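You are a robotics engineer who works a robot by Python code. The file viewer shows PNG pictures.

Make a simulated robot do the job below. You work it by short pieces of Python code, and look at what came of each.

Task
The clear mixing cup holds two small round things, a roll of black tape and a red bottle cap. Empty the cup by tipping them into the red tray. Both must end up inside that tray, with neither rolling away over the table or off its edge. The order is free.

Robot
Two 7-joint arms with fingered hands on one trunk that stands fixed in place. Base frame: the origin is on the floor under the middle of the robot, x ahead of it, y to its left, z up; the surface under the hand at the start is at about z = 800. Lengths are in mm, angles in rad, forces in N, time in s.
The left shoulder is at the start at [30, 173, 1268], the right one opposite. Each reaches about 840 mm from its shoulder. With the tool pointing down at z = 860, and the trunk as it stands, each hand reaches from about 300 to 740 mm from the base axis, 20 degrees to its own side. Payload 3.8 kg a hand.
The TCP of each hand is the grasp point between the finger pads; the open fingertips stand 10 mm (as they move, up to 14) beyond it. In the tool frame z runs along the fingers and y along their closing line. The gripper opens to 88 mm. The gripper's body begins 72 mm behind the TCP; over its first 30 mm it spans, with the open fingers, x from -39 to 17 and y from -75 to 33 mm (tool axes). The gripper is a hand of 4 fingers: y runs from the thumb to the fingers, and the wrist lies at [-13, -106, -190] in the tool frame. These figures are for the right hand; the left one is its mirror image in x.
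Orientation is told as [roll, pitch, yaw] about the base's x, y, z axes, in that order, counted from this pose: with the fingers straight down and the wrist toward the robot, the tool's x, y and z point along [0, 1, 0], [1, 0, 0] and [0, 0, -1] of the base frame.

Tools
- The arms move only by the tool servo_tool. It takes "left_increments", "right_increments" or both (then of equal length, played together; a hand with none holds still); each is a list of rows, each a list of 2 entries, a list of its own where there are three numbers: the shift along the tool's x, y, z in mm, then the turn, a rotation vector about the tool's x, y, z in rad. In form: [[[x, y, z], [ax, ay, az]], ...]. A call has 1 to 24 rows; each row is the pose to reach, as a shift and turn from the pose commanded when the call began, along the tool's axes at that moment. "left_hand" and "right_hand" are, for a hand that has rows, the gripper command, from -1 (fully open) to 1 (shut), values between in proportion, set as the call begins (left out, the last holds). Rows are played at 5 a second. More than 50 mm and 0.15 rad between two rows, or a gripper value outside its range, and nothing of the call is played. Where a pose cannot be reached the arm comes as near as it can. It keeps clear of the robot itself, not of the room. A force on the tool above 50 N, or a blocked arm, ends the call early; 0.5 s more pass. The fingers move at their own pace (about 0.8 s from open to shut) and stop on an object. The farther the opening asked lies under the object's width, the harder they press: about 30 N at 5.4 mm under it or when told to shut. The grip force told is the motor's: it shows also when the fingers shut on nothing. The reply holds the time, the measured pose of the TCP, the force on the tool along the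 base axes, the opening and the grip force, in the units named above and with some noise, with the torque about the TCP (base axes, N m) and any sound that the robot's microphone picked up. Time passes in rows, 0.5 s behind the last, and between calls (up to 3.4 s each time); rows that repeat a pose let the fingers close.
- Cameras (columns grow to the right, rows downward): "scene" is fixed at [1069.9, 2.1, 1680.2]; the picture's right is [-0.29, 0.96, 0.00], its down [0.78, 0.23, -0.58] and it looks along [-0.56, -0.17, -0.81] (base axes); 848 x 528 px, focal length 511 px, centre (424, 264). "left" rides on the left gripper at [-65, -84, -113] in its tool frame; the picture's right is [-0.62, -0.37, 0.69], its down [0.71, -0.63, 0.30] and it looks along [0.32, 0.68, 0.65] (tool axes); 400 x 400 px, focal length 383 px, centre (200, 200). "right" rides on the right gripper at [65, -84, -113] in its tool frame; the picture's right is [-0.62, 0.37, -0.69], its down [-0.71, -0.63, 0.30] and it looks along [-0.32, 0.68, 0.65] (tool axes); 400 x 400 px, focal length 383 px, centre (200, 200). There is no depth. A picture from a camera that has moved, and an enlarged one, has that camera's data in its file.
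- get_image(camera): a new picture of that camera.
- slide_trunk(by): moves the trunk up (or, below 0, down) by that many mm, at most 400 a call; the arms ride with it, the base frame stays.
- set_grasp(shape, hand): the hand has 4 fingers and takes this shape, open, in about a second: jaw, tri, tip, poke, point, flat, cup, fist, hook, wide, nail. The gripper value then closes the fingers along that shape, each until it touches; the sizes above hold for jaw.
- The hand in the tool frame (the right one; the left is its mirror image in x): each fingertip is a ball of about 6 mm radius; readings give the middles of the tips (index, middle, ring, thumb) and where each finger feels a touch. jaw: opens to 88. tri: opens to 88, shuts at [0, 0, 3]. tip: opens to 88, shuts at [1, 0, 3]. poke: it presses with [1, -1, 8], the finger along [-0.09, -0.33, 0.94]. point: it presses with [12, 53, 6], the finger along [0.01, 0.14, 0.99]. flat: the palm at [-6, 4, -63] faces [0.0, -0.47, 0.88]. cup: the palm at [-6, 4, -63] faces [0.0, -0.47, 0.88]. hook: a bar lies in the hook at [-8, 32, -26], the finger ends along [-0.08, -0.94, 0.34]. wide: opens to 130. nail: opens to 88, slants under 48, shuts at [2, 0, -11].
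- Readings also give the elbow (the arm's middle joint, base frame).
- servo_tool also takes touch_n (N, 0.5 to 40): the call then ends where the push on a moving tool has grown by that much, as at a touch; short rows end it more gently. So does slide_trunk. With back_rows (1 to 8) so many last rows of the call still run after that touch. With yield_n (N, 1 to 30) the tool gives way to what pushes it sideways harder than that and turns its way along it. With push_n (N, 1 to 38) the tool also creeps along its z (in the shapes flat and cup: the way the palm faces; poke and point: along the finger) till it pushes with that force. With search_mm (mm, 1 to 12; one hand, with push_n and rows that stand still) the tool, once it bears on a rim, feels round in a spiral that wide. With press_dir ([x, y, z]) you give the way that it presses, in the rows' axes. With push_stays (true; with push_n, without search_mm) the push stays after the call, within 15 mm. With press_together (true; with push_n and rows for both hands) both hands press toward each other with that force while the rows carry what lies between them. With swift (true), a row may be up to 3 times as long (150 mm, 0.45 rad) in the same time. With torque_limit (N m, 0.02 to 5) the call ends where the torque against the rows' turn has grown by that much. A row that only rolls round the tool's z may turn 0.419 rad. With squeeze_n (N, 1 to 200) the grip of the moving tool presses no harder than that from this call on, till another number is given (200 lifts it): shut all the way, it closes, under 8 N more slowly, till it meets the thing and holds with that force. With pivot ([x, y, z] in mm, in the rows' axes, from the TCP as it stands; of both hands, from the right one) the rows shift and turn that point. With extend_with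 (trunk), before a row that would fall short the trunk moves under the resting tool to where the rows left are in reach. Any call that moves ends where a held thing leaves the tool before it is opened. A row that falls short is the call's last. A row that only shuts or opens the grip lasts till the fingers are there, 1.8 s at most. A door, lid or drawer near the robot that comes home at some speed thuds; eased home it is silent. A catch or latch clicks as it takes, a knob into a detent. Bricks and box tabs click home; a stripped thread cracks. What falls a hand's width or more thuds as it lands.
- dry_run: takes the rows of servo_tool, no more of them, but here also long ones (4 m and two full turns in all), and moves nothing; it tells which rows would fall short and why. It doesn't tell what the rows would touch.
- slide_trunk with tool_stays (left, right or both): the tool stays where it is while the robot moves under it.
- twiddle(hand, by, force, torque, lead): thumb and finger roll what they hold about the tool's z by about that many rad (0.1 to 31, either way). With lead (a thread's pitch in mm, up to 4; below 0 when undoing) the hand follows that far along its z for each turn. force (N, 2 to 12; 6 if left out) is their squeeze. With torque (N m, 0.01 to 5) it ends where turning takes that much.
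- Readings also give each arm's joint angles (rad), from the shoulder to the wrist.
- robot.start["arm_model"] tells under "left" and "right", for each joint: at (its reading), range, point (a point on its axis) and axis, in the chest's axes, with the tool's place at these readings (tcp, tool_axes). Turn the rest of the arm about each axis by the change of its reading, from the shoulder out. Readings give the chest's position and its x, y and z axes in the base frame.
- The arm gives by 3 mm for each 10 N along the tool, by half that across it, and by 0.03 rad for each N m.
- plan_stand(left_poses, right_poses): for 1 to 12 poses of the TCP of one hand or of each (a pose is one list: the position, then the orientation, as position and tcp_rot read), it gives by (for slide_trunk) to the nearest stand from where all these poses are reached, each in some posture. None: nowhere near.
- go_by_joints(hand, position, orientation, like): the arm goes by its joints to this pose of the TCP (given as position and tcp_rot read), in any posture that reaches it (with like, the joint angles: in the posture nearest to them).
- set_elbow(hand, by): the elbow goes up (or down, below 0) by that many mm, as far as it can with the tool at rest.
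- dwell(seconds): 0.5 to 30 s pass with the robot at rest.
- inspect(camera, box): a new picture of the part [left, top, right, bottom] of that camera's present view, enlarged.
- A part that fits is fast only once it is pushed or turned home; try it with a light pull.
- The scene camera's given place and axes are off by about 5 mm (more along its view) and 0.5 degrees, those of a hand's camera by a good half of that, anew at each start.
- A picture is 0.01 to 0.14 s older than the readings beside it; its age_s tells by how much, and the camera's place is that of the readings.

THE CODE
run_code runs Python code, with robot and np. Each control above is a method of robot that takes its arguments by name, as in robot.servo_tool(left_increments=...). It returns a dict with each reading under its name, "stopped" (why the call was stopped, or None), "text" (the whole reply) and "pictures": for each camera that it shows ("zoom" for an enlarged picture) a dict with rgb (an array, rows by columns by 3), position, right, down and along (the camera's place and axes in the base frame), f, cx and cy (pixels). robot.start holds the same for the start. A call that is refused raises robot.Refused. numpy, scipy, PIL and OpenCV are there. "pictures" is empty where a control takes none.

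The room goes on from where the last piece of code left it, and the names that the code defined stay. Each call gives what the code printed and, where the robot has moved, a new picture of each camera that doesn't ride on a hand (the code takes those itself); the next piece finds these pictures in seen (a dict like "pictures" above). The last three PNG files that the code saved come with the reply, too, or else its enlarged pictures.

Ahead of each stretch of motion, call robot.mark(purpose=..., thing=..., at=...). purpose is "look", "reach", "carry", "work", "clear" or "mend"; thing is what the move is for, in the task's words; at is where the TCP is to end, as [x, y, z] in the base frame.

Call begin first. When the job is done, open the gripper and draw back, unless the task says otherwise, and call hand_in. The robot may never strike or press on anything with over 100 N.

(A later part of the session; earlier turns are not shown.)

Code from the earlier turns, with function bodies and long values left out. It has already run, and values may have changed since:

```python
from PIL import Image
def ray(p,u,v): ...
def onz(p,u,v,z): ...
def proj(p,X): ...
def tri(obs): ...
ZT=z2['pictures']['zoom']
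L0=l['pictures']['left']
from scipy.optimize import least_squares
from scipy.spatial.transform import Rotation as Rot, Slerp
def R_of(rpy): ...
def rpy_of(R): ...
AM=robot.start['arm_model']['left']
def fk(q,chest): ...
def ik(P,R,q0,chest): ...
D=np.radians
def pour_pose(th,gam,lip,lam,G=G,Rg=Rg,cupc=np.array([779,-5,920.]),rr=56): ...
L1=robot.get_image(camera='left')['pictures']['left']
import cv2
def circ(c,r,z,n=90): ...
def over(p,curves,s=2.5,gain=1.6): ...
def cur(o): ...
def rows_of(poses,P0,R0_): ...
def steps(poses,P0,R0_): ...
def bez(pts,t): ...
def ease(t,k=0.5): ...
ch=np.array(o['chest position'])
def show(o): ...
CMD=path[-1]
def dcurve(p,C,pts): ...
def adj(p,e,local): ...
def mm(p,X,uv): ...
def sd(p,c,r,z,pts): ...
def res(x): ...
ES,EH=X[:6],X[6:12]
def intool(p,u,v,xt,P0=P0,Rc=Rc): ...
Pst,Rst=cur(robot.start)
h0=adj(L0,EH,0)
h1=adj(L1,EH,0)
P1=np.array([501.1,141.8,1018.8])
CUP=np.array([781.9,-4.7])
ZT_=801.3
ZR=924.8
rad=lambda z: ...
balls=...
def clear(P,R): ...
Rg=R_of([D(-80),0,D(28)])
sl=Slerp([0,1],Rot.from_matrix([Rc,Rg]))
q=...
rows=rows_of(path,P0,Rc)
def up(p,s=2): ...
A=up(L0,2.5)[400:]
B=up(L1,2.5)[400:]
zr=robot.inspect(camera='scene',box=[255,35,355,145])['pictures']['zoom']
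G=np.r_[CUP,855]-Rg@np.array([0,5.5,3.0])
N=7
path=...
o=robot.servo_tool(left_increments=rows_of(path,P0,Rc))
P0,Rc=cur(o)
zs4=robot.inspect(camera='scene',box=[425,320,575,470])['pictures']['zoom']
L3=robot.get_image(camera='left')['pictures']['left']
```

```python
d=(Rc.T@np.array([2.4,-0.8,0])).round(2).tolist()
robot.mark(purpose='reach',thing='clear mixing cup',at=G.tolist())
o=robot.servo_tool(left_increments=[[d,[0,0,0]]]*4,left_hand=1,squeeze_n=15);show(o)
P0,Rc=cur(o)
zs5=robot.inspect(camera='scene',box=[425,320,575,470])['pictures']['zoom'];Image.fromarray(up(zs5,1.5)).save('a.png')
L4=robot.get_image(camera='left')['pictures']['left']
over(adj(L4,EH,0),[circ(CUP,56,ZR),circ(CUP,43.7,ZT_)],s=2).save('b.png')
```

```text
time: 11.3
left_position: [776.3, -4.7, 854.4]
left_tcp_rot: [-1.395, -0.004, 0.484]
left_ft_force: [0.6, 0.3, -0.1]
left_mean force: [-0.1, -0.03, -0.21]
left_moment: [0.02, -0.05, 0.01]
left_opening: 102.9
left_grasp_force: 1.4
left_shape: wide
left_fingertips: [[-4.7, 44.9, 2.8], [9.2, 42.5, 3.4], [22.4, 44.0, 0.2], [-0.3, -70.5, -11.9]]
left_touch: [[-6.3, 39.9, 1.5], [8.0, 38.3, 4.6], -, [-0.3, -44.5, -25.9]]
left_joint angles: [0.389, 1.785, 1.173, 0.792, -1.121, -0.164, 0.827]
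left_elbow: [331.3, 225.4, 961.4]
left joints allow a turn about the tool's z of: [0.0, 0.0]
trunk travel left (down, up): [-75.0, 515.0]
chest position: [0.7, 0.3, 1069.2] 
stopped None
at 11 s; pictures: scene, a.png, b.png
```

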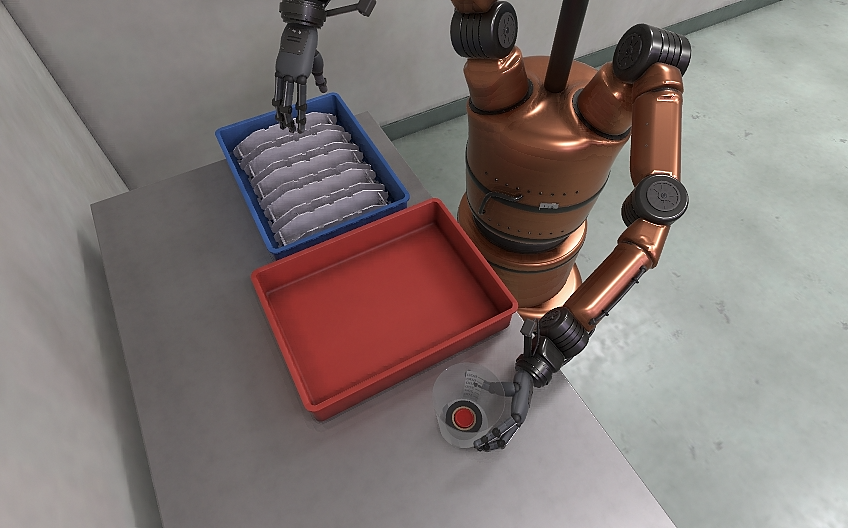

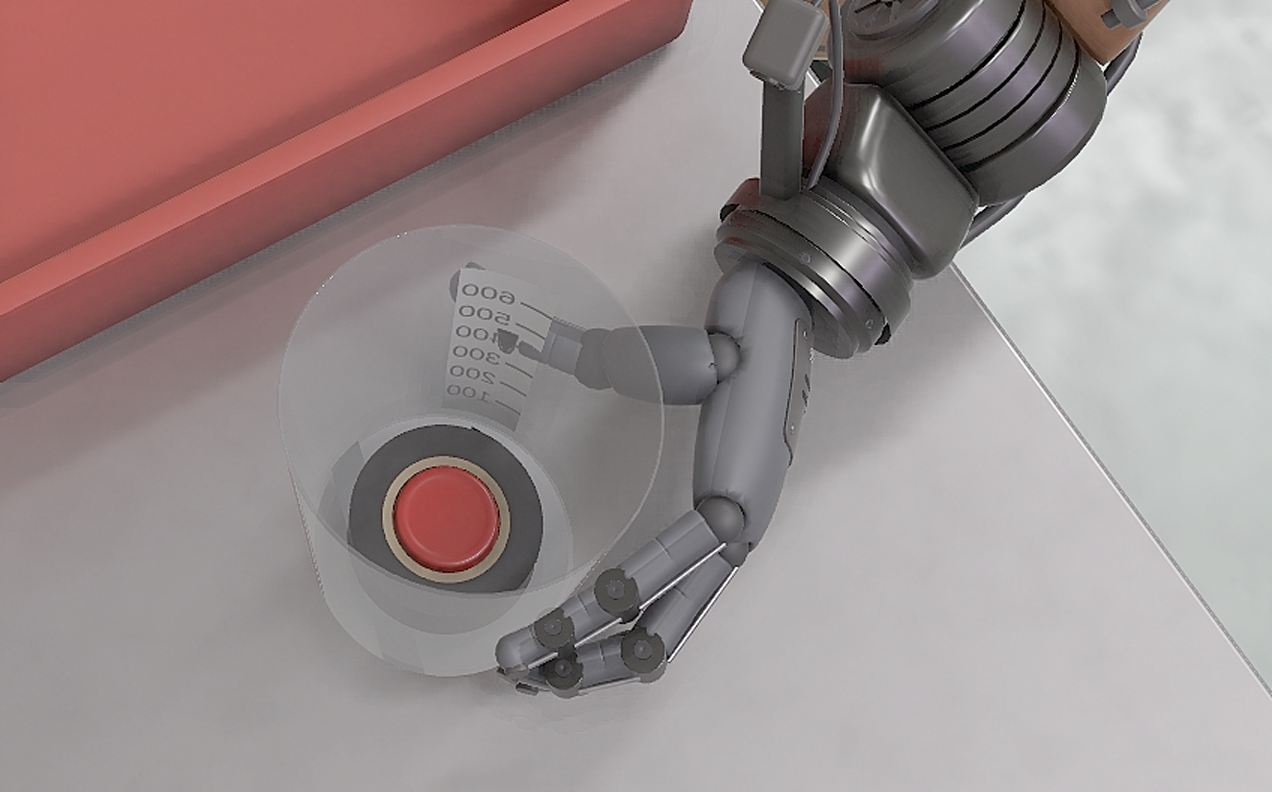

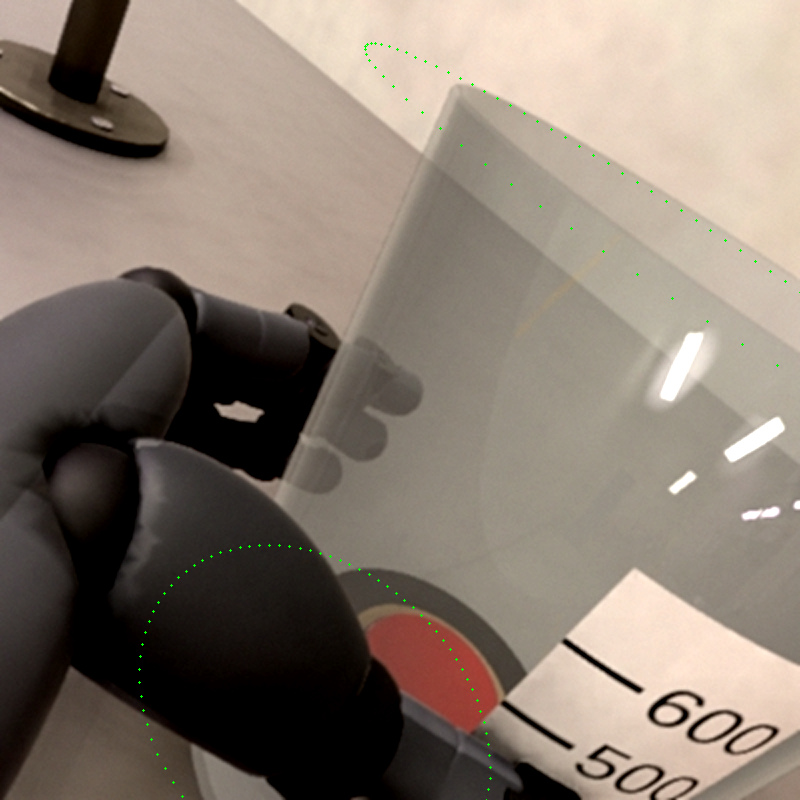

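```python
g=robot.get_image(camera='left');print(g['text']);print([k for k in g])
if 'left_grasp_force' not in g:
    o=robot.dwell(seconds=0.5);show(o)
zs6=robot.inspect(camera='scene',box=[425,350,535,460])['pictures']['zoom'];Image.fromarray(up(zs6,1.5)).save('a.png')
```

```text
taken
['stopped', 'text', 'taken', 'pictures']
time: 11.8
left_position: [776.2, -4.7, 854.4]
left_tcp_rot: [-1.395, -0.004, 0.484]
left_ft_force: [-0.4, 0.4, 0.4]
left_mean force: [0.4, 0.29, -0.32]
left_moment: [0.0, -0.03, -0.04]
left_opening: 103.0
left_grasp_force: 7.1
left_shape: wide
left_fingertips: [[-5.2, 44.5, 4.1], [9.2, 42.5, 3.4], [22.8, 38.6, 0.6], [0.5, -68.4, -9.7]]
left_touch: [[-5.4, 39.8, 2.6], [7.1, 37.5, 5.8], [21.9, 33.9, 2.2], [-2.4, -43.8, -22.7]]
left_joint angles: [0.389, 1.785, 1.173, 0.792, -1.122, -0.164, 0.827]
left_elbow: [331.3, 225.4, 961.4]
trunk travel left (down, up): [-75.0, 515.0]
chest position: [0.6, 0.3, 1069.2] 
stopped None
at 12 s; pictures: scene, a.png
```

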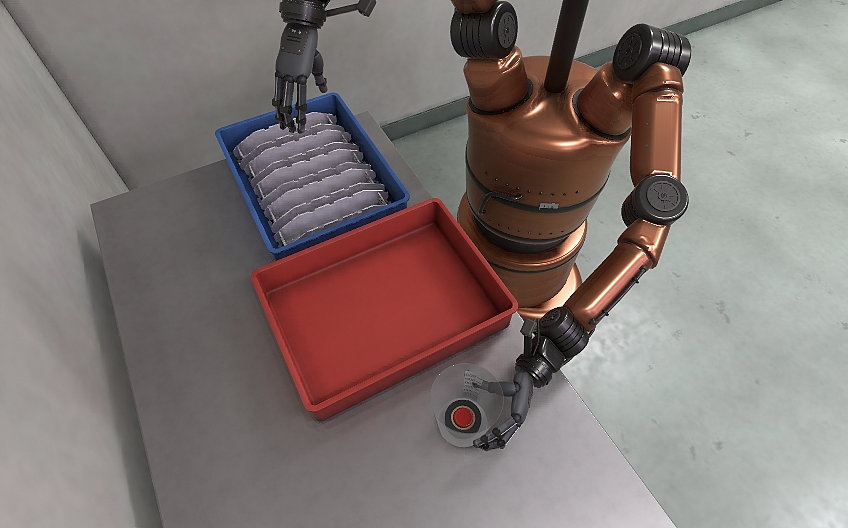

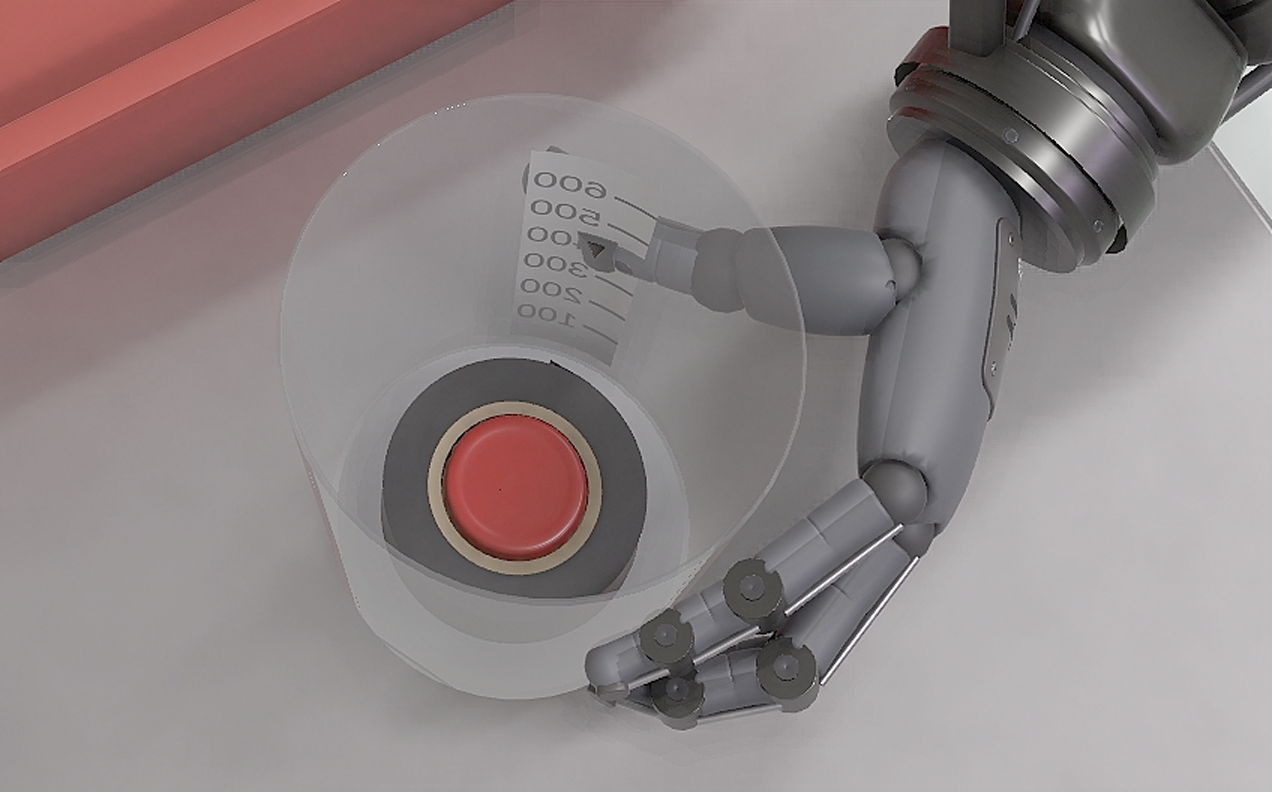

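```python
L5=robot.get_image(camera='left')['pictures']['left']
P0,Rc=cur(o);GRASP=(P0.copy(),Rc.copy())
robot.mark(purpose='carry',thing='clear mixing cup',at=(P0+[0,0,35]).tolist())
path=[(P0+[0,0,h],Rc) for h in(4,12,23,35)]
o=robot.servo_tool(left_increments=rows_of(path,P0,Rc));show(o)
L6=robot.get_image(camera='left')['pictures']['left']
Image.fromarray(np.hstack([up(L5,1.8),up(L6,1.8)])).save('b.png')
zs7=robot.inspect(camera='scene',box=[425,350,535,460])['pictures']['zoom'];Image.fromarray(up(zs7,1.5)).save('a.png')
```

```text
time: 13.6
left_position: [778.0, -6.6, 891.8]
left_tcp_rot: [-1.395, -0.004, 0.484]
left_ft_force: [0.3, 0.5, -0.7]
left_moment: [-0.02, 0.01, -0.01]
left_opening: 71.5
left_grasp_force: 0.1
left_shape: wide
left_fingertips: [[-5.6, 32.7, 3.8], [9.3, 29.5, 2.9], [23.3, 31.2, 0.9], [0.2, -56.7, -1.1]]
left_joint angles: [0.368, 1.635, 0.997, 0.899, -0.784, -0.229, 0.714]
left_elbow: [339.8, 242.4, 999.6]
left joints allow a turn about the tool's z of: [0.0, -1.047]
trunk travel left (down, up): [-76.0, 514.0]
chest position: [0.6, 0.3, 1069.2]
stopped in row 4 (left hand): the held thing left the tool; the commanded pose is now the measured one 
stopped stopped in row 4 (left hand): the held thing left the tool; the commanded pose is now the measured one
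at 14 s; pictures: scene, b.png, a.png
```

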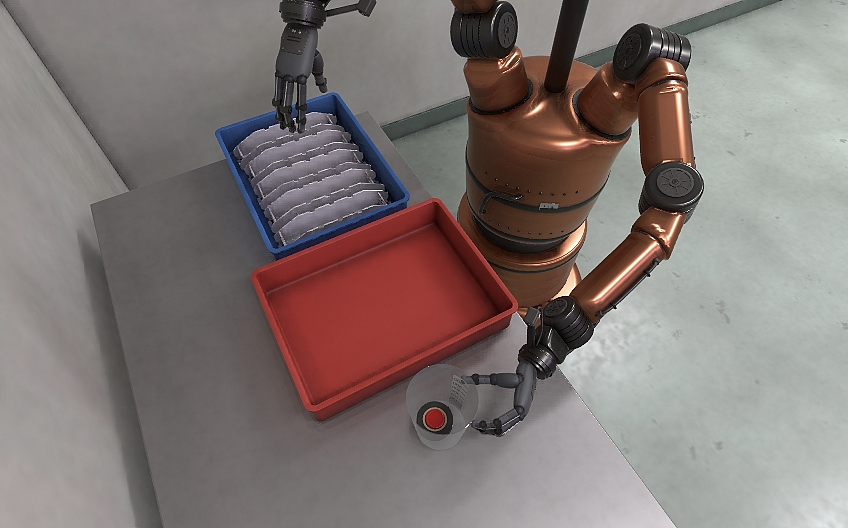

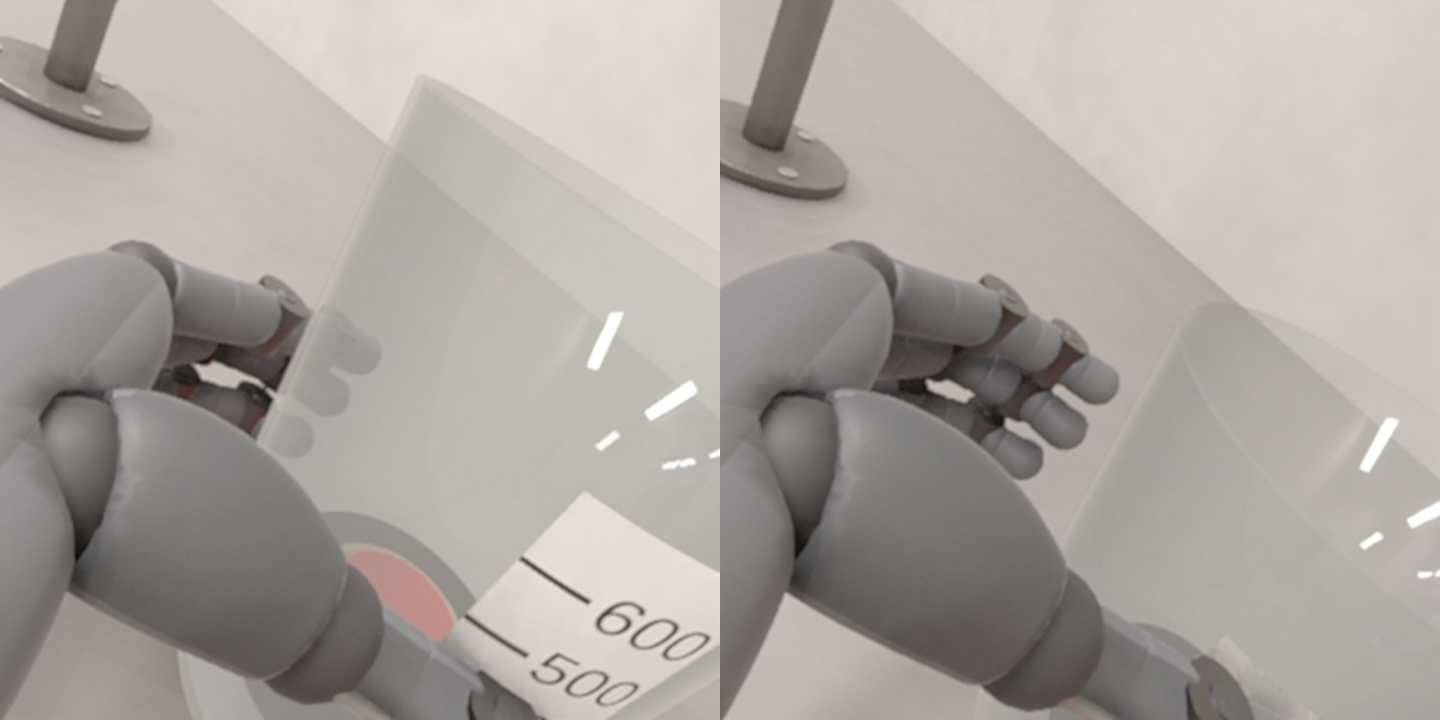

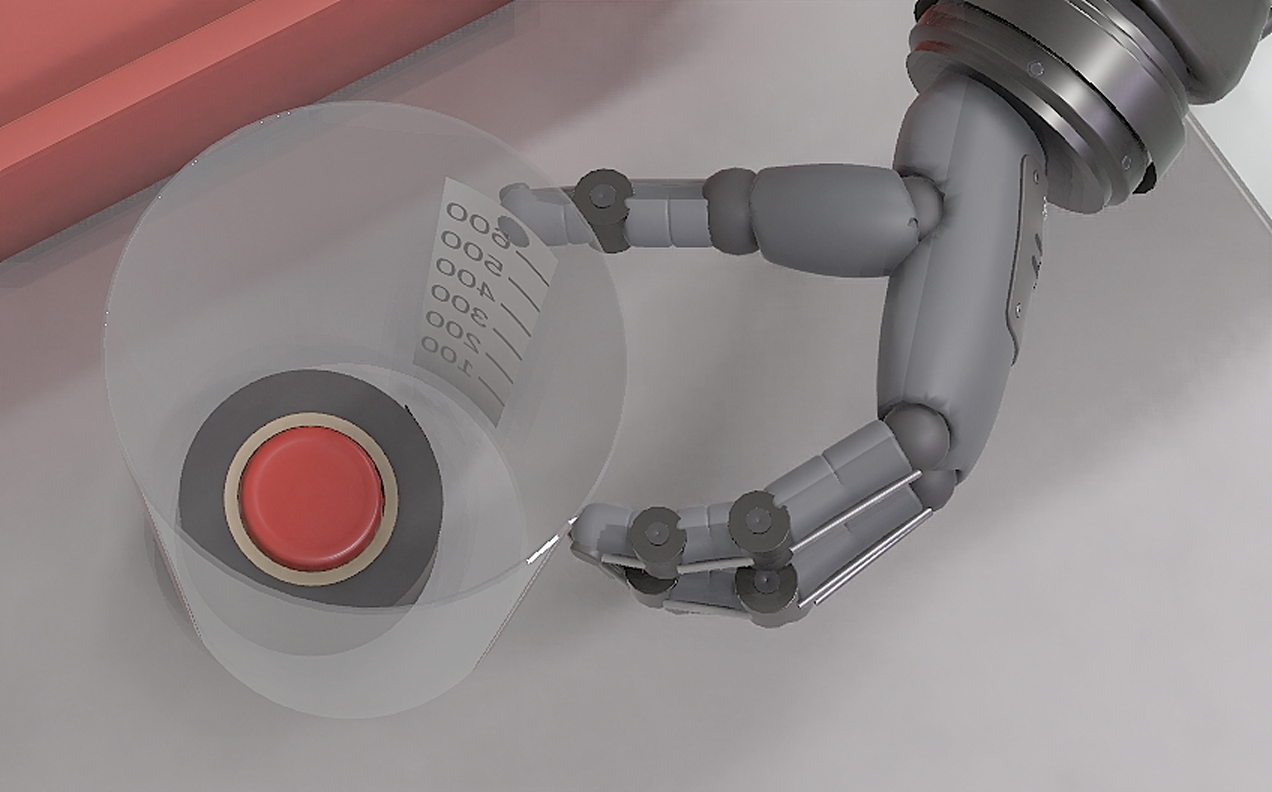

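```python
P0,Rc=cur(o)
zs8=robot.inspect(camera='scene',box=[395,345,535,460])['pictures']['zoom']
def edges(p,s=1.5):
    a=cv2.resize(p['rgb'],None,fx=s,fy=s,interpolation=cv2.INTER_CUBIC).astype(float);return np.clip((a-60)*2.4,0,255).astype(np.uint8)
Image.fromarray(edges(zs8)).save('a.png')
s7=adj(zs7,ES,0)
for n,(u,v),xt in[('cmc',(912,205),-8),('mcp',(732,212),-3),('ip',(606,212),-2),('tip',(522,206),0),('i_pip',(755,530),-7),('i_dip',(655,540),-6),('i_tip',(597,528),-5)]:
    print('zs7',n,np.round(intool(s7,u/1.5,v/1.5,xt,P0,Rc),1))
s6=adj(zs6,ES,0)
for n,(u,v),xt in[('cmc',(890,272),-8),('mcp',(725,268),-3),('i_pip',(750,598),-7),('i_dip',(663,643),-6),('i_tip',(608,668),-5)]:
    print('zs6',n,np.round(intool(s6,u/1.5,v/1.5,xt,*GRASP),1))
def fitc(p,pts,z,s=1.5):
    W=np.array([onz(p,u/s,v/s,z)[:2] for u,v in pts]);f=least_squares(lambda x:np.hypot(*(W-x[:2]).T)-x[2],np.r_[W.mean(0),50]);return f.x,np.abs(f.fun).max()
print('rim7',fitc(s7,[(104,330),(132,230),(194,161),(280,115),(360,100),(480,128),(580,220),(627,360),(590,495),(500,580),(400,606),(250,580),(140,480)],ZR))
print('bot7',fitc(s7,[(203,643),(260,697),(350,718),(430,700),(476,665)],ZT_))
r6=fitc(s6,[(279,340),(300,235),(345,175),(450,105),(530,94),(680,140),(775,240),(805,370),(765,490),(650,585),(530,603),(400,560),(310,465)],ZR);b6=fitc(s6,[(356,605),(385,640),(440,682),(520,699),(580,690)],ZT_)
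print(r6,b6,GRASP[1].T@(np.r_[r6[0][:2],ZR]-GRASP[0]),GRASP[1].T@(np.r_[b6[0][:2],ZT_]-GRASP[0]))
```

```text
zs7 cmc [ -8.  -24.8 -82.3]
zs7 mcp [ -3.  -35.5 -44.1]
zs7 ip [ -2.  -43.3 -17. ]
zs7 tip [  0.  -50.4   1. ]
zs7 i_pip [ -7.   34.8 -29.5]
zs7 i_dip [-6.  31.3 -8.5]
zs7 i_tip [-5.  25.5  2.8]
zs6 cmc [ -8.  -23.6 -80.3]
zs6 mcp [ -3.  -36.1 -44.6]
zs6 i_pip [ -7.   38.8 -29.4]
zs6 i_dip [-6.  43.3 -8.4]
zs6 i_tip [-5.  45.2  4.7]
rim7 (array([787.87330128, -54.15923309,  55.63905217]), np.float64(0.7824733325714632))
bot7 (array([789.049761  , -54.71183882,  42.32010121]), np.float64(0.32157844500626))
(array([776.00435238, -18.75018215,  55.90176287]), np.float64(0.7367173831343692)) (array([771.62744892, -17.79945949,  44.10858074]), np.float64(0.27773014431249976)) [-71.4999473   -6.42940198  -0.16193334] [ 50.58550522 -10.35515513  18.60084639]
at 14 s; pictures: a.png
```

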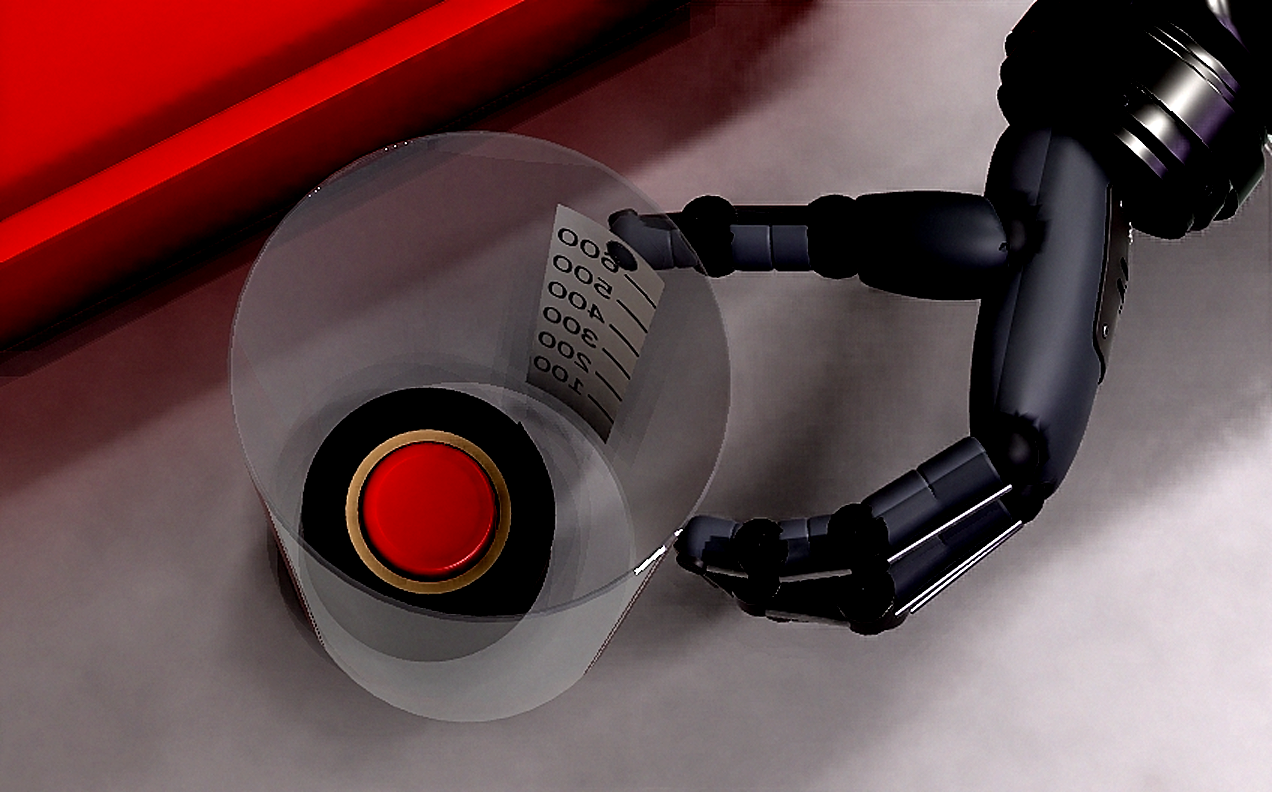

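```python
CUP0=np.array([781.9,-4.7]);CUP=np.array([788.2,-54.3])
st=adj(ZT,ES,0);TC=np.array([onz(st,u,v,870) for u,v in [(140,190),(522,33),(690,258),(258,477)]]);print(np.round(TC,1))
tc=TC.mean(0)[:2];e1=(TC[3]-TC[2]+TC[0]-TC[1])[:2];hl=np.linalg.norm(e1)/4;e1/=np.linalg.norm(e1);e2=np.array([-e1[1],e1[0]]);hw=abs((TC[2]-TC[1]+TC[3]-TC[0])[:2]@e2)/4
print(tc,e1,e2,hl,hw)
def dtray(w):
    a=abs((w[:2]-tc)@e1)-hl;b=abs((w[:2]-tc)@e2)-hw;c=w[2]-873
    return np.linalg.norm(np.maximum([a,b,c],0))
def axis6(q):
    R=np.eye(3)
    for i in range(5):
        a=np.array(AM['axis'][i]);R=R@Rot.from_rotvec(a/np.linalg.norm(a)*(q[i]-AM['at'][i])).as_matrix()
    return R@np.array(AM['axis'][5])
def armclear(q,ch):
    P,R,pts=fk(q,ch);a=axis6(q);b=np.cross(a,[0,0,1]);b/=np.linalg.norm(b);c=np.cross(a,b)
    drum=np.array([pts[5]+s*46*a+34*(np.cos(t)*b+np.sin(t)*c) for s in(-1,-.5,0,.5,1) for t in np.linspace(0,6.28,24)])
    fore=min(dtray(pts[5]+(pts[3]-pts[5])*t) for t in np.linspace(.1,1,20))-42
    fl=min(dtray(pts[5]+(R@[0,.602,.798])*t) for t in(40,70,100))-42
    return dict(drum_tray=round(min(dtray(w) for w in drum)),drum_z=round(drum[:,2].min()),fore=round(fore),flange=round(fl))
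qn=np.array(o['left_joint angles']);ch=np.array(o['chest position'])
print('last grasp',armclear(np.array([0.389,1.785,1.173,0.792,-1.122,-0.164,0.827]),ch))
for dz in(0,-60):
  for yaw in(16,19,22,25,28):
    R=R_of([D(-80),0,D(yaw)]);P=np.r_[CUP,853]-R@[0,5,-1]
    c_=ch+[0,0,dz];q,e=ik(P,R,qn,c_);pts=fk(q,c_)[2]
    print(dz,yaw,np.round(q,2),round(e,1),np.round(pts[3]),np.round(pts[5]),armclear(q,c_),'thumb',round(dtray(P+R@[0,-62,-5])-7))
    if dz==0: print('    ',robot.dry_run(left_increments=rows_of([(P,R)],P0,Rc))['text'].split('\n')[0])
```

```text
[[ 633.3 -476.4  870. ]
 [ 337.5 -183.9  870. ]
 [ 560.1   35.2  870. ]
 [ 855.4 -257.3  870. ]]
[ 596.59278517 -220.59672748] [ 0.71080306 -0.70339108] [0.70339108 0.71080306] 207.89721033030813 156.05288632165747
last grasp {'drum_tray': 28, 'drum_z': 822, 'fore': 48, 'flange': 51}
0 16 [ 0.01  1.8   0.22  0.23 -1.68 -0.48  2.4 ] 10.4 [336. 133. 970.] [619.  95. 877.] {'drum_tray': 29, 'drum_z': 820, 'fore': 27, 'flange': 48} thumb 33
     left hand would fall short: row 1 (row 1: the arm is stretched; short by 13.0 mm and 0.035 rad; the last pose is in reach with the trunk moved by -50.0 mm; with extend_with the robot looks for a place from which the rows are in reach)
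0 19 [ 0.    1.81  0.25  0.23 -1.61 -0.44  2.32] 4.9 [335. 129. 969.] [617.  87. 875.] {'drum_tray': 21, 'drum_z': 818, 'fore': 19, 'flange': 43} thumb 32
     left hand would fall short: row 1 (row 1: the arm is stretched; short by 5.0 mm and 0.017 rad; the last pose is in reach with the trunk moved by -50.0 mm; with extend_with the robot looks for a place from which the rows are in reach)
0 22 [ 0.02  1.79  0.36  0.31 -1.52 -0.38  2.12] 0.3 [338. 132. 976.] [615.  79. 874.] {'drum_tray': 12, 'drum_z': 819, 'fore': 12, 'flange': 37} thumb 30
     every row is in reach
0 25 [ 0.1   1.76  0.68  0.48 -1.38 -0.29  1.65] 0.1 [343. 153. 985.] [608.  69. 873.] {'drum_tray': 8, 'drum_z': 832, 'fore': 7, 'flange': 28} thumb 28
     every row is in reach
0 28 [ 0.18  1.8   1.01  0.57 -1.18 -0.22  1.11] 0.0 [340. 166. 974.] [602.  60. 873.] {'drum_tray': 0, 'drum_z': 826, 'fore': -3, 'flange': 19} thumb 27
     every row is in reach
-60 16 [ 0.19  1.84  1.62  0.47 -0.64  0.29 -0.01] 0.1 [343. 167. 922.] [630.  96. 873.] {'drum_tray': 58, 'drum_z': 822, 'fore': 33, 'flange': 56} thumb 33
-60 19 [ 0.24  1.84  1.56  0.6  -0.79  0.16  0.2 ] 0.0 [341. 182. 916.] [622.  87. 873.] {'drum_tray': 44, 'drum_z': 819, 'fore': 27, 'flange': 47} thumb 32
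-60 22 [ 0.18  1.62  0.84  0.69 -1.42 -0.19  1.54] 0.1 [351. 190. 961.] [615.  79. 873.] {'drum_tray': 20, 'drum_z': 836, 'fore': 20, 'flange': 37} thumb 30
-60 25 [ 0.24  1.68  1.06  0.75 -0.82 -0.14  0.73] 0.0 [347. 198. 946.] [608.  69. 873.] {'drum_tray': 7, 'drum_z': 818, 'fore': 10, 'flange': 28} thumb 28
-60 28 [ 0.21  1.62  0.9   0.8  -0.58 -0.26  0.67] 0.0 [350. 197. 961.] [602.  60. 873.] {'drum_tray': 6, 'drum_z': 817, 'fore': 0, 'flange': 19} thumb 27
at 14 s; pictures: scene
```

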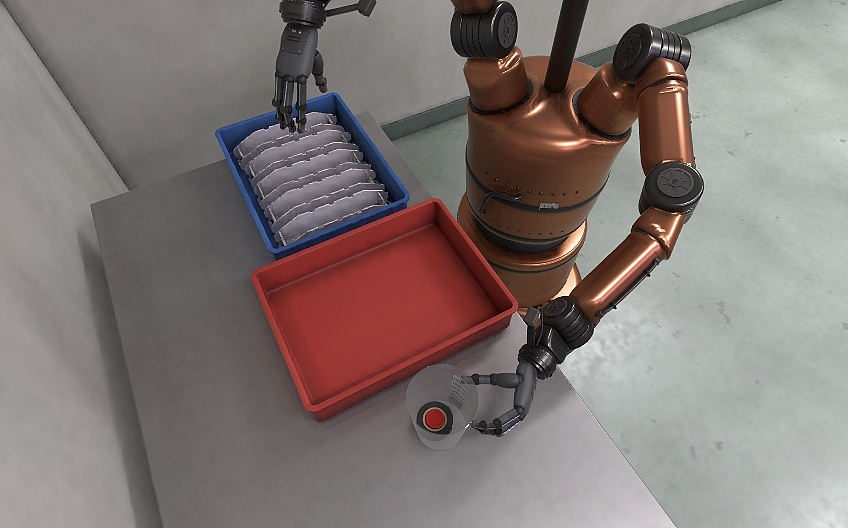

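```python
Rg=R_of([D(-80),0,D(18)]);G=np.r_[CUP,852]-Rg@[0,4,0]
pre=G-52*Rg[:,2]+[0,0,55]
sl=Slerp([0,1],Rot.from_matrix([Rc,Rg]));N=4
path=[(bez([P0,P0-14*Rc[:,2]+[0,0,6],pre],i/N),sl(ease(i/N)).as_matrix()) for i in range(1,N+1)]
print([np.round(p[0]) for p in path])
robot.mark(purpose='mend',thing='clear mixing cup',at=G.tolist())
o=robot.servo_tool(left_increments=rows_of(path,P0,Rc),left_hand=-0.66);show(o)
if o['stopped'] is None:
    o=robot.slide_trunk(by=-55,tool_stays='right');show(o);print(o['right_position'])
P0,Rc=cur(o)
zs9=robot.inspect(camera='scene',box=[395,345,535,460])['pictures']['zoom'];Image.fromarray(up(zs9,1.5)).save('a.png')
L7=robot.get_image(camera='left')['pictures']['left']
over(adj(L7,EH,0),[circ(CUP,56,ZR),circ(CUP,43.7,ZT_)],s=2).save('b.png')
```

```text
[array([775.,  -2., 896.]), array([772.,  -1., 902.]), array([770.,  -2., 909.]), array([769.,  -7., 916.])]
time: 15.5
left_position: [766.9, -5.6, 916.0]
left_tcp_rot: [-1.389, -0.001, 0.313]
left_ft_force: [-1.1, 0.1, 1.3]
left_moment: [-0.02, 0.0, -0.01]
left_opening: 106.4
left_grasp_force: 0.1
left_shape: wide
left_fingertips: [[-5.1, 59.0, -3.0], [8.4, 59.3, -1.8], [22.9, 59.5, -4.8], [0.4, -59.7, -3.4]]
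left_joint angles: [0.447, 1.808, 1.543, 0.853, -1.161, 0.19, 0.559]
left_elbow: [328.9, 243.6, 961.4]
left joints allow a turn about the tool's z of: [0.0, 0.0]
trunk travel left (down, up): [-76.0, 514.0]
chest position: [0.6, 0.3, 1069.2] 
stopped None
time: 17.0
left_position: [767.2, -6.6, 861.4]
left_tcp_rot: [-1.392, 0.001, 0.312]
left_ft_force: [-0.1, -0.2, -0.4]
left_moment: [0.0, -0.01, 0.02]
left_opening: 106.4
left_grasp_force: 0.0
left_shape: wide
left_fingertips: [[-5.1, 59.0, -3.0], [8.4, 59.3, -1.8], [22.9, 59.5, -4.8], [0.4, -59.7, -3.4]]
left_joint angles: [0.445, 1.813, 1.548, 0.85, -1.154, 0.19, 0.546]
left_elbow: [329.7, 243.6, 910.1]
trunk travel left (down, up): [-21.0, 569.0]
chest position: [1.2, 1.2, 1017.4] 
stopped None
[480.2, -360.3, 1165.7]
at 17 s; pictures: scene, a.png, b.png
```

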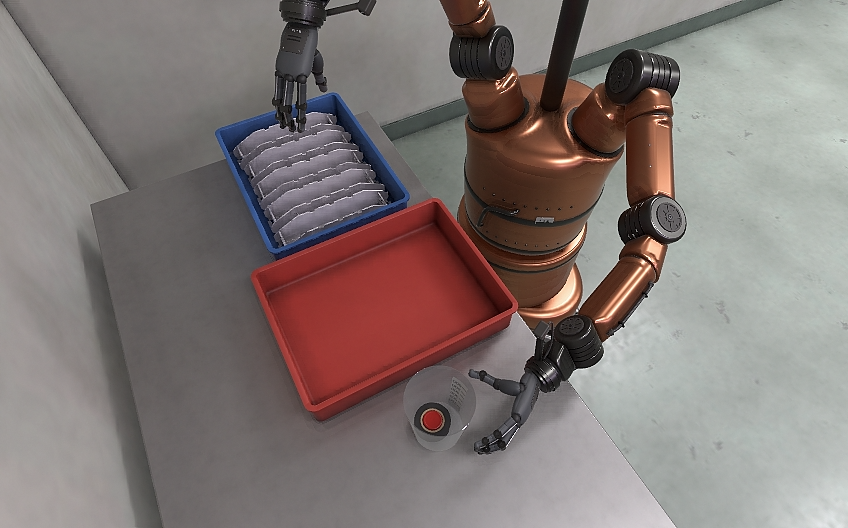

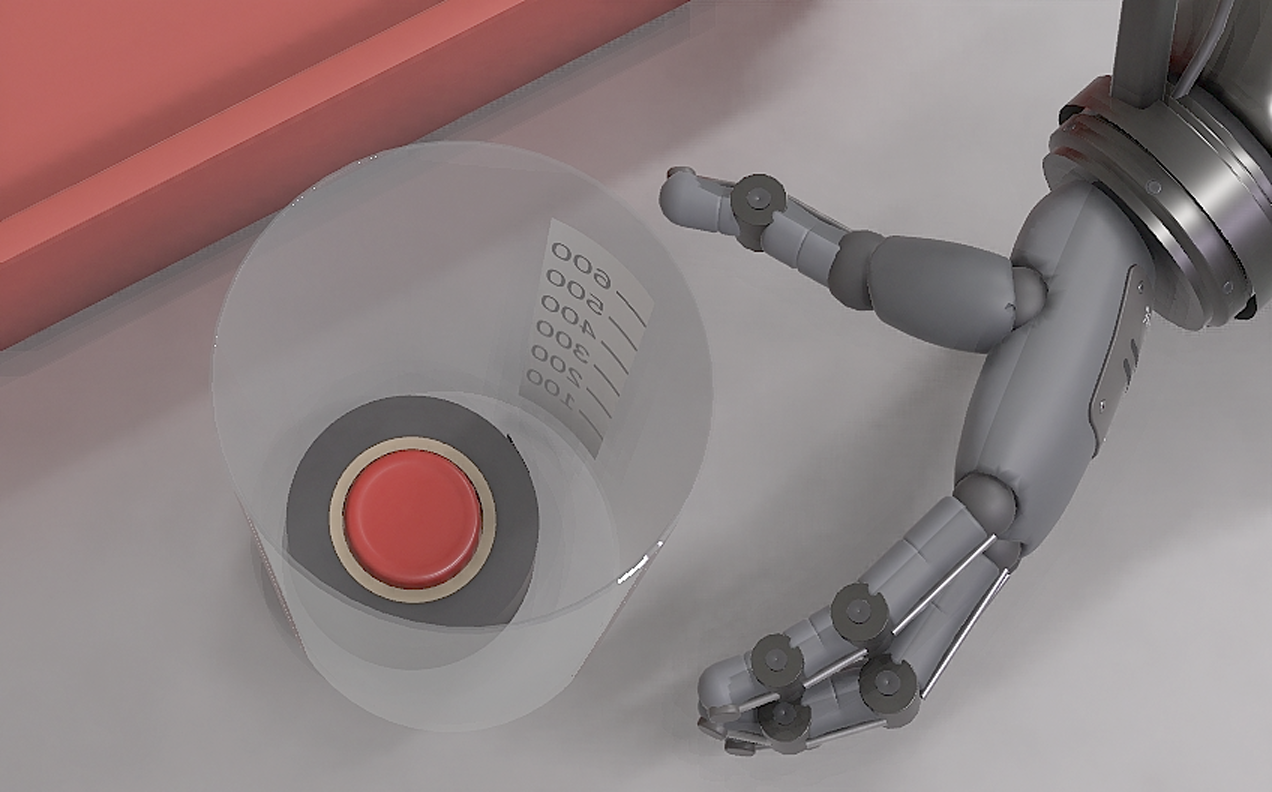

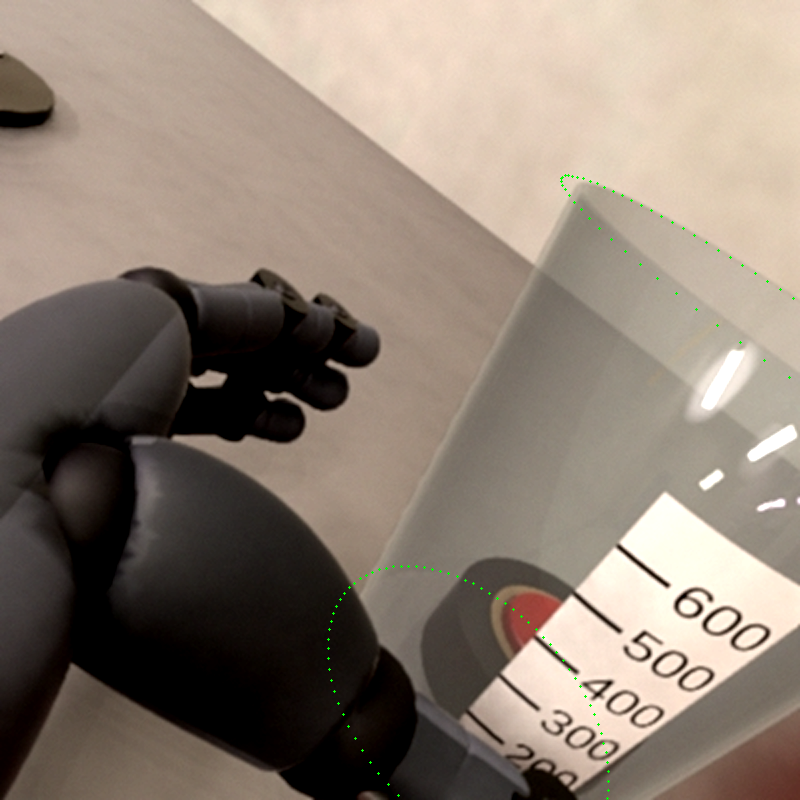

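```python
s9=adj(zs9,ES,0);J={}
for n,(u,v),xt in[('cmc',(1015,298),-8),('mcp',(866,271),-3),('ip',(757,213),-2),('tip',(686,202),0),('i_mcp',(984,505),-10),('i_pip',(855,620),-7),('i_dip',(773,668),-6),('i_tip',(724,686),-5)]:
    J[n]=intool(s9,u/1.5,v/1.5,xt,P0,Rc);print(n,np.round(J[n],1))
r9=fitc(s9,[(212,380),(232,280),(300,198),(372,157),(450,141),(580,175),(680,275),(713,400),(662,545),(620,582),(490,626),(350,597),(250,510)],ZR);b9=fitc(s9,[(305,665),(370,716),(450,731),(530,711),(573,677)],ZT_);print(r9,b9)
CUP=r9[0][:2]*.7+b9[0][:2]*.3
segs={'prox':(J['mcp'],J['ip'],7),'dist':(J['ip'],J['tip'],6.3),'mcp':(J['mcp'],J['mcp'],8.5),'i1':(J['i_mcp'],J['i_pip'],7),'i2':(J['i_pip'],J['i_dip'],6.5),'i3':(J['i_dip'],J['i_tip'],6)}
def clear2(P,R):
    d={}
    for k,(a,b,r_) in segs.items():
        W=np.array([P+R@(a+(b-a)*t) for t in np.linspace(0,1,21)]);g=np.hypot(*(W[:,:2]-CUP).T)-rad(W[:,2])-r_;i=np.argmin(g)
        v=R.T@np.r_[W[i,:2]-CUP,0];d[k]=(round(float(g[i]),1),round(float(np.degrees(np.arctan2(-v[2],abs(v[1]))))))
    return d
for y,z_ in[(3,2),(4,0),(5,-2),(6,-4),(5,-4)]:
    print(y,z_,clear2(np.r_[CUP,850]-Rg@[0,y,z_],Rg))
print(armclear(np.array(o['left_joint angles']),np.array(o['chest position'])))
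```

```text
cmc [ -8.  -23.6 -80.4]
mcp [ -3.  -35.6 -46.2]
ip [ -2.  -53.3 -21.5]
tip [  0.  -58.8  -4.2]
i_mcp [-10.   25.4 -66.8]
i_pip [ -7.   48.1 -34.8]
i_dip [ -6.   57.  -15.2]
i_tip [-5.  59.9 -3.8]
(array([791.46230523, -57.24379092,  55.50967639]), np.float64(1.0423759223655011)) (array([790.31656237, -59.41664402,  44.66359982]), np.float64(0.1875921660120099))
3 2 {'prox': (2.5, 37), 'dist': (5.2, 19), 'mcp': (2.6, 50), 'i1': (0.2, 37), 'i2': (-0.5, 26), 'i3': (0.9, 16)}
4 0 {'prox': (2.1, 37), 'dist': (5.6, 20), 'mcp': (1.8, 48), 'i1': (-1.8, 36), 'i2': (-2.2, 25), 'i3': (-0.6, 15)}
5 -2 {'prox': (1.7, 37), 'dist': (5.9, 18), 'mcp': (1.0, 46), 'i1': (-3.7, 37), 'i2': (-3.9, 26), 'i3': (-2.0, 13)}
6 -4 {'prox': (1.4, 37), 'dist': (6.3, 16), 'mcp': (0.3, 44), 'i1': (-5.7, 36), 'i2': (-5.7, 26), 'i3': (-3.3, 11)}
5 -4 {'prox': (0.6, 37), 'dist': (5.4, 16), 'mcp': (-0.4, 45), 'i1': (-4.9, 38), 'i2': (-4.8, 26), 'i3': (-2.4, 11)}
{'drum_tray': 67, 'drum_z': 828, 'fore': 77, 'flange': 76}
at 17 s; pictures: none, as the robot has not moved
```

```python
Rg=Rc.copy();G=np.r_[CUP,849]-Rg@[0,-3.2,7.5];print(CUP,G,clear2(G,Rg))
N=6
path=[(bez([P0,P0+20*Rg[:,2]+3*Rg[:,1],G-15*Rg[:,2]-4*Rg[:,1],G],ease(i/N,.8)),Rg) for i in range(1,N+1)]
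for P,R in path: print(np.round(P,1),{k:v[0] for k,v in clear2(P,R).items()})
rows=rows_of(path,P0,Rc);t=robot.dry_run(left_increments=rows)['text'];print(t)
q,e=ik(G,Rg,np.array(o['left_joint angles']),np.array(o['chest position']));print(np.round(q,2),e,armclear(q,np.array(o['chest position'])))
if t.startswith('every'):
    robot.mark(purpose='mend',thing='clear mixing cup',at=G.tolist())
    o=robot.servo_tool(left_increments=rows);show(o);P0,Rc=cur(o);print(G-P0,clear2(P0,Rc))
    zsA=robot.inspect(camera='scene',box=[390,345,530,460])['pictures']['zoom'];Image.fromarray(up(zsA,1.5)).save('a.png')
    L8=robot.get_image(camera='left')['pictures']['left']
    over(adj(L8,EH,0),[circ(CUP,56,ZR),circ(CUP,43.7,ZT_)],s=2).save('b.png')
```

```text
[791.11858237 -57.89564685] [791.89983996 -49.88883488 850.33063847] {'prox': (0.8, 36), 'dist': (1.2, 19), 'mcp': (3.3, 58), 'i1': (8.4, 38), 'i2': (7.5, 26), 'i3': (8.3, 16)}
[769.6 -11.4 860.4] {'prox': 35.9, 'dist': 29.1, 'mcp': 45.3, 'i1': 35.8, 'i2': 25.4, 'i3': 19.8}
[774.2 -20.2 858.3] {'prox': 27.7, 'dist': 22.0, 'mcp': 35.9, 'i1': 28.3, 'i2': 19.3, 'i3': 14.7}
[779.8 -30.1 855.5] {'prox': 18.6, 'dist': 14.4, 'mcp': 25.2, 'i1': 20.4, 'i2': 13.7, 'i3': 10.6}
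[785.2 -39.3 852.9] {'prox': 10.3, 'dist': 8.1, 'mcp': 15.1, 'i1': 14.1, 'i2': 10.0, 'i3': 8.6}
[789.6 -46.3 851.1] {'prox': 4.0, 'dist': 3.6, 'mcp': 7.3, 'i1': 10.1, 'i2': 8.2, 'i3': 8.3}
[791.9 -49.9 850.3] {'prox': 0.8, 'dist': 1.2, 'mcp': 3.3, 'i1': 8.4, 'i2': 7.5, 'i3': 8.3}
every row is in reach
left fingertips at the last pose, as now bent (base frame): [[847.0, -29.0, 855.0], [848.0, -27.0, 841.0], [846.0, -22.0, 828.0], [734.0, -64.0, 850.0]]
[ 0.08  1.89  1.99  0.26 -0.88  0.38 -0.12] 0.4182160849514287 {'drum_tray': 60, 'drum_z': 822, 'fore': 30, 'flange': 60}
time: 18.8
left_position: [791.0, -48.5, 850.8]
left_tcp_rot: [-1.392, 0.001, 0.312]
left_ft_force: [-0.7, 0.0, 0.0]
left_moment: [-0.02, 0.03, 0.03]
left_opening: 106.4
left_grasp_force: 0.0
left_shape: wide
left_fingertips: [[-5.1, 59.0, -3.0], [8.4, 59.3, -1.8], [22.9, 59.5, -4.8], [0.4, -59.7, -3.4]]
left_joint angles: [0.079, 1.89, 2.047, 0.257, -0.946, 0.391, -0.103]
left_elbow: [344.5, 135.2, 938.1]
left joints allow a turn about the tool's z of: [0.0, -0.175]
trunk travel left (down, up): [-21.0, 569.0]
chest position: [1.2, 1.0, 1017.3] 
stopped None
[ 0.89983996 -1.38883488 -0.46936153] {'prox': (2.0, 37), 'dist': (2.1, 20), 'mcp': (4.9, 58), 'i1': (9.0, 39), 'i2': (7.8, 26), 'i3': (8.3, 16)}
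at 19 s; pictures: scene, a.png, b.png
```

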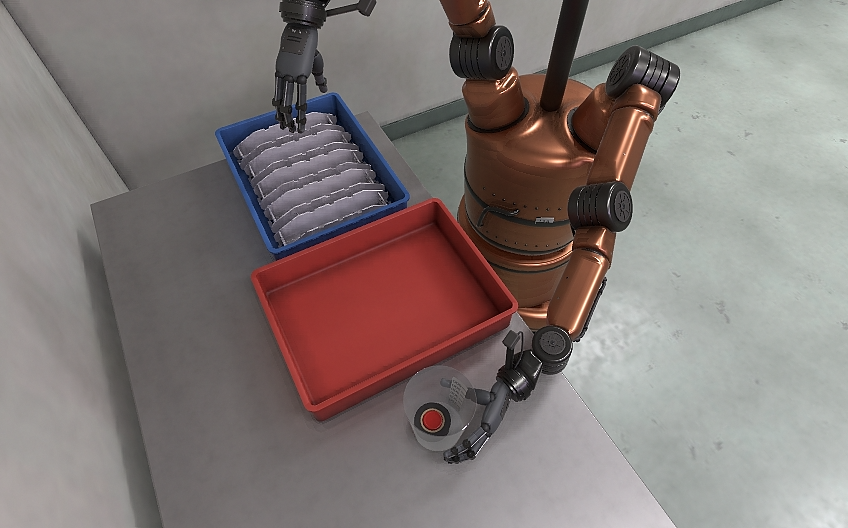

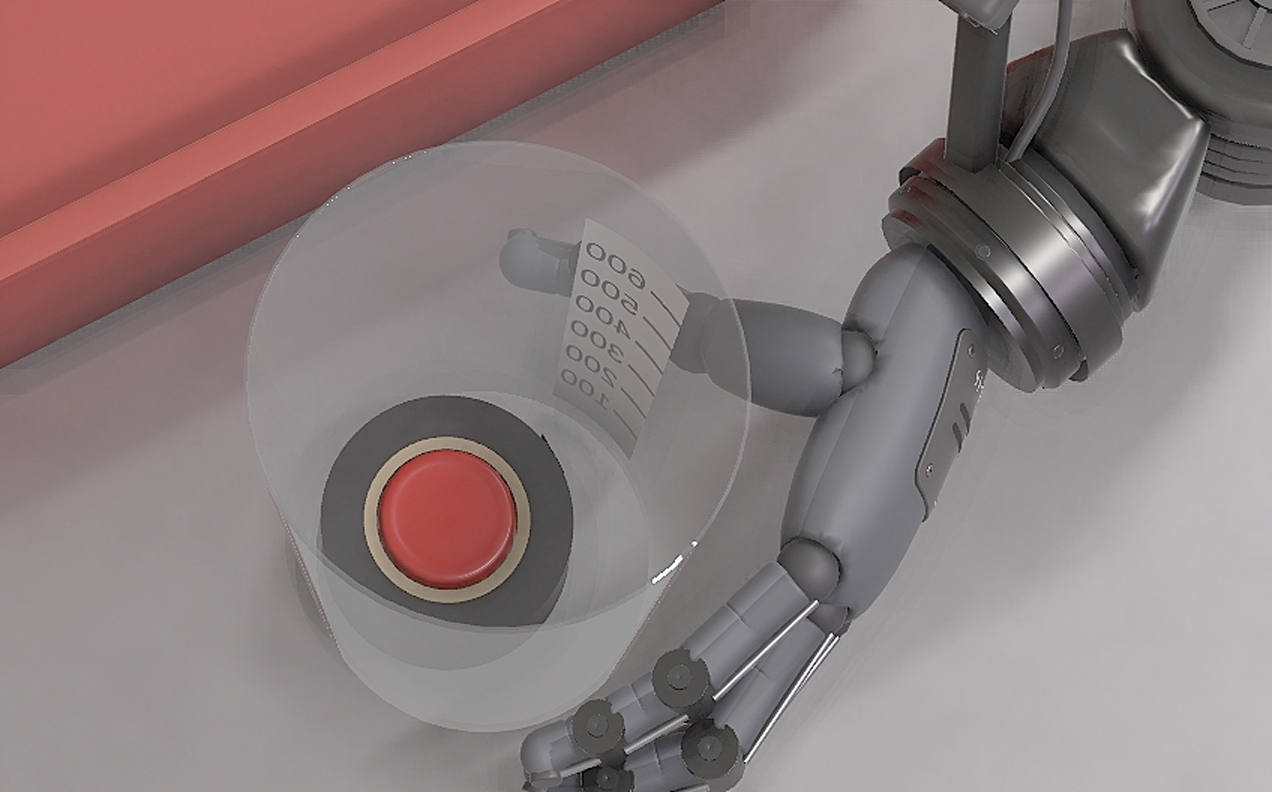

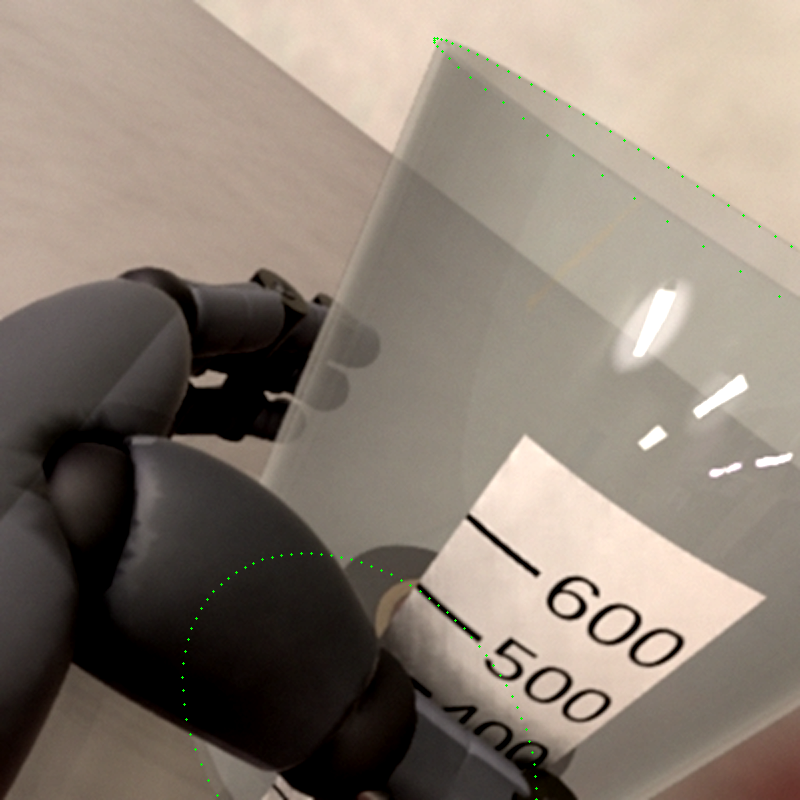

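```python
robot.mark(purpose='mend',thing='clear mixing cup',at=G.tolist())
o=robot.servo_tool(left_increments=[[[0,0.8,1.5],[0,0,0]]]*5,left_hand=1,squeeze_n=7.5);show(o);P0,Rc=cur(o)
zsB=robot.inspect(camera='scene',box=[390,350,530,465])['pictures']['zoom'];Image.fromarray(up(zsB,1.5)).save('a.png')
L9=robot.get_image(camera='left')['pictures']['left']
over(adj(L9,EH,0),[circ(CUP,56,ZR),circ(CUP,43.7,ZT_)],s=2).save('b.png')
```

```text
time: 21.5
left_position: [790.8, -50.1, 848.4]
left_tcp_rot: [-1.392, 0.0, 0.312]
left_ft_force: [-0.1, 1.0, 0.8]
left_mean force: [-0.04, 0.02, 0.48]
left_moment: [-0.02, -0.02, 0.03]
left_opening: 88.6
left_grasp_force: 7.2
left_shape: wide
left_fingertips: [[-5.5, 48.5, 2.6], [9.1, 45.5, 2.6], [22.7, 43.4, 0.4], [-0.6, -51.7, 0.0]]
left_touch: [[-5.9, 42.9, -2.1], [9.5, 41.8, 4.1], [21.9, 39.3, 2.9], [-1.0, -47.9, 1.8]]
left_joint angles: [0.066, 1.883, 2.054, 0.237, -0.941, 0.394, -0.11]
left_elbow: [342.2, 132.3, 938.5]
left joints allow a turn about the tool's z of: [0.0, -0.175]
trunk travel left (down, up): [-21.0, 569.0]
chest position: [0.9, -1.5, 1013.1] 
stopped None
at 21 s; pictures: scene, a.png, b.png
```

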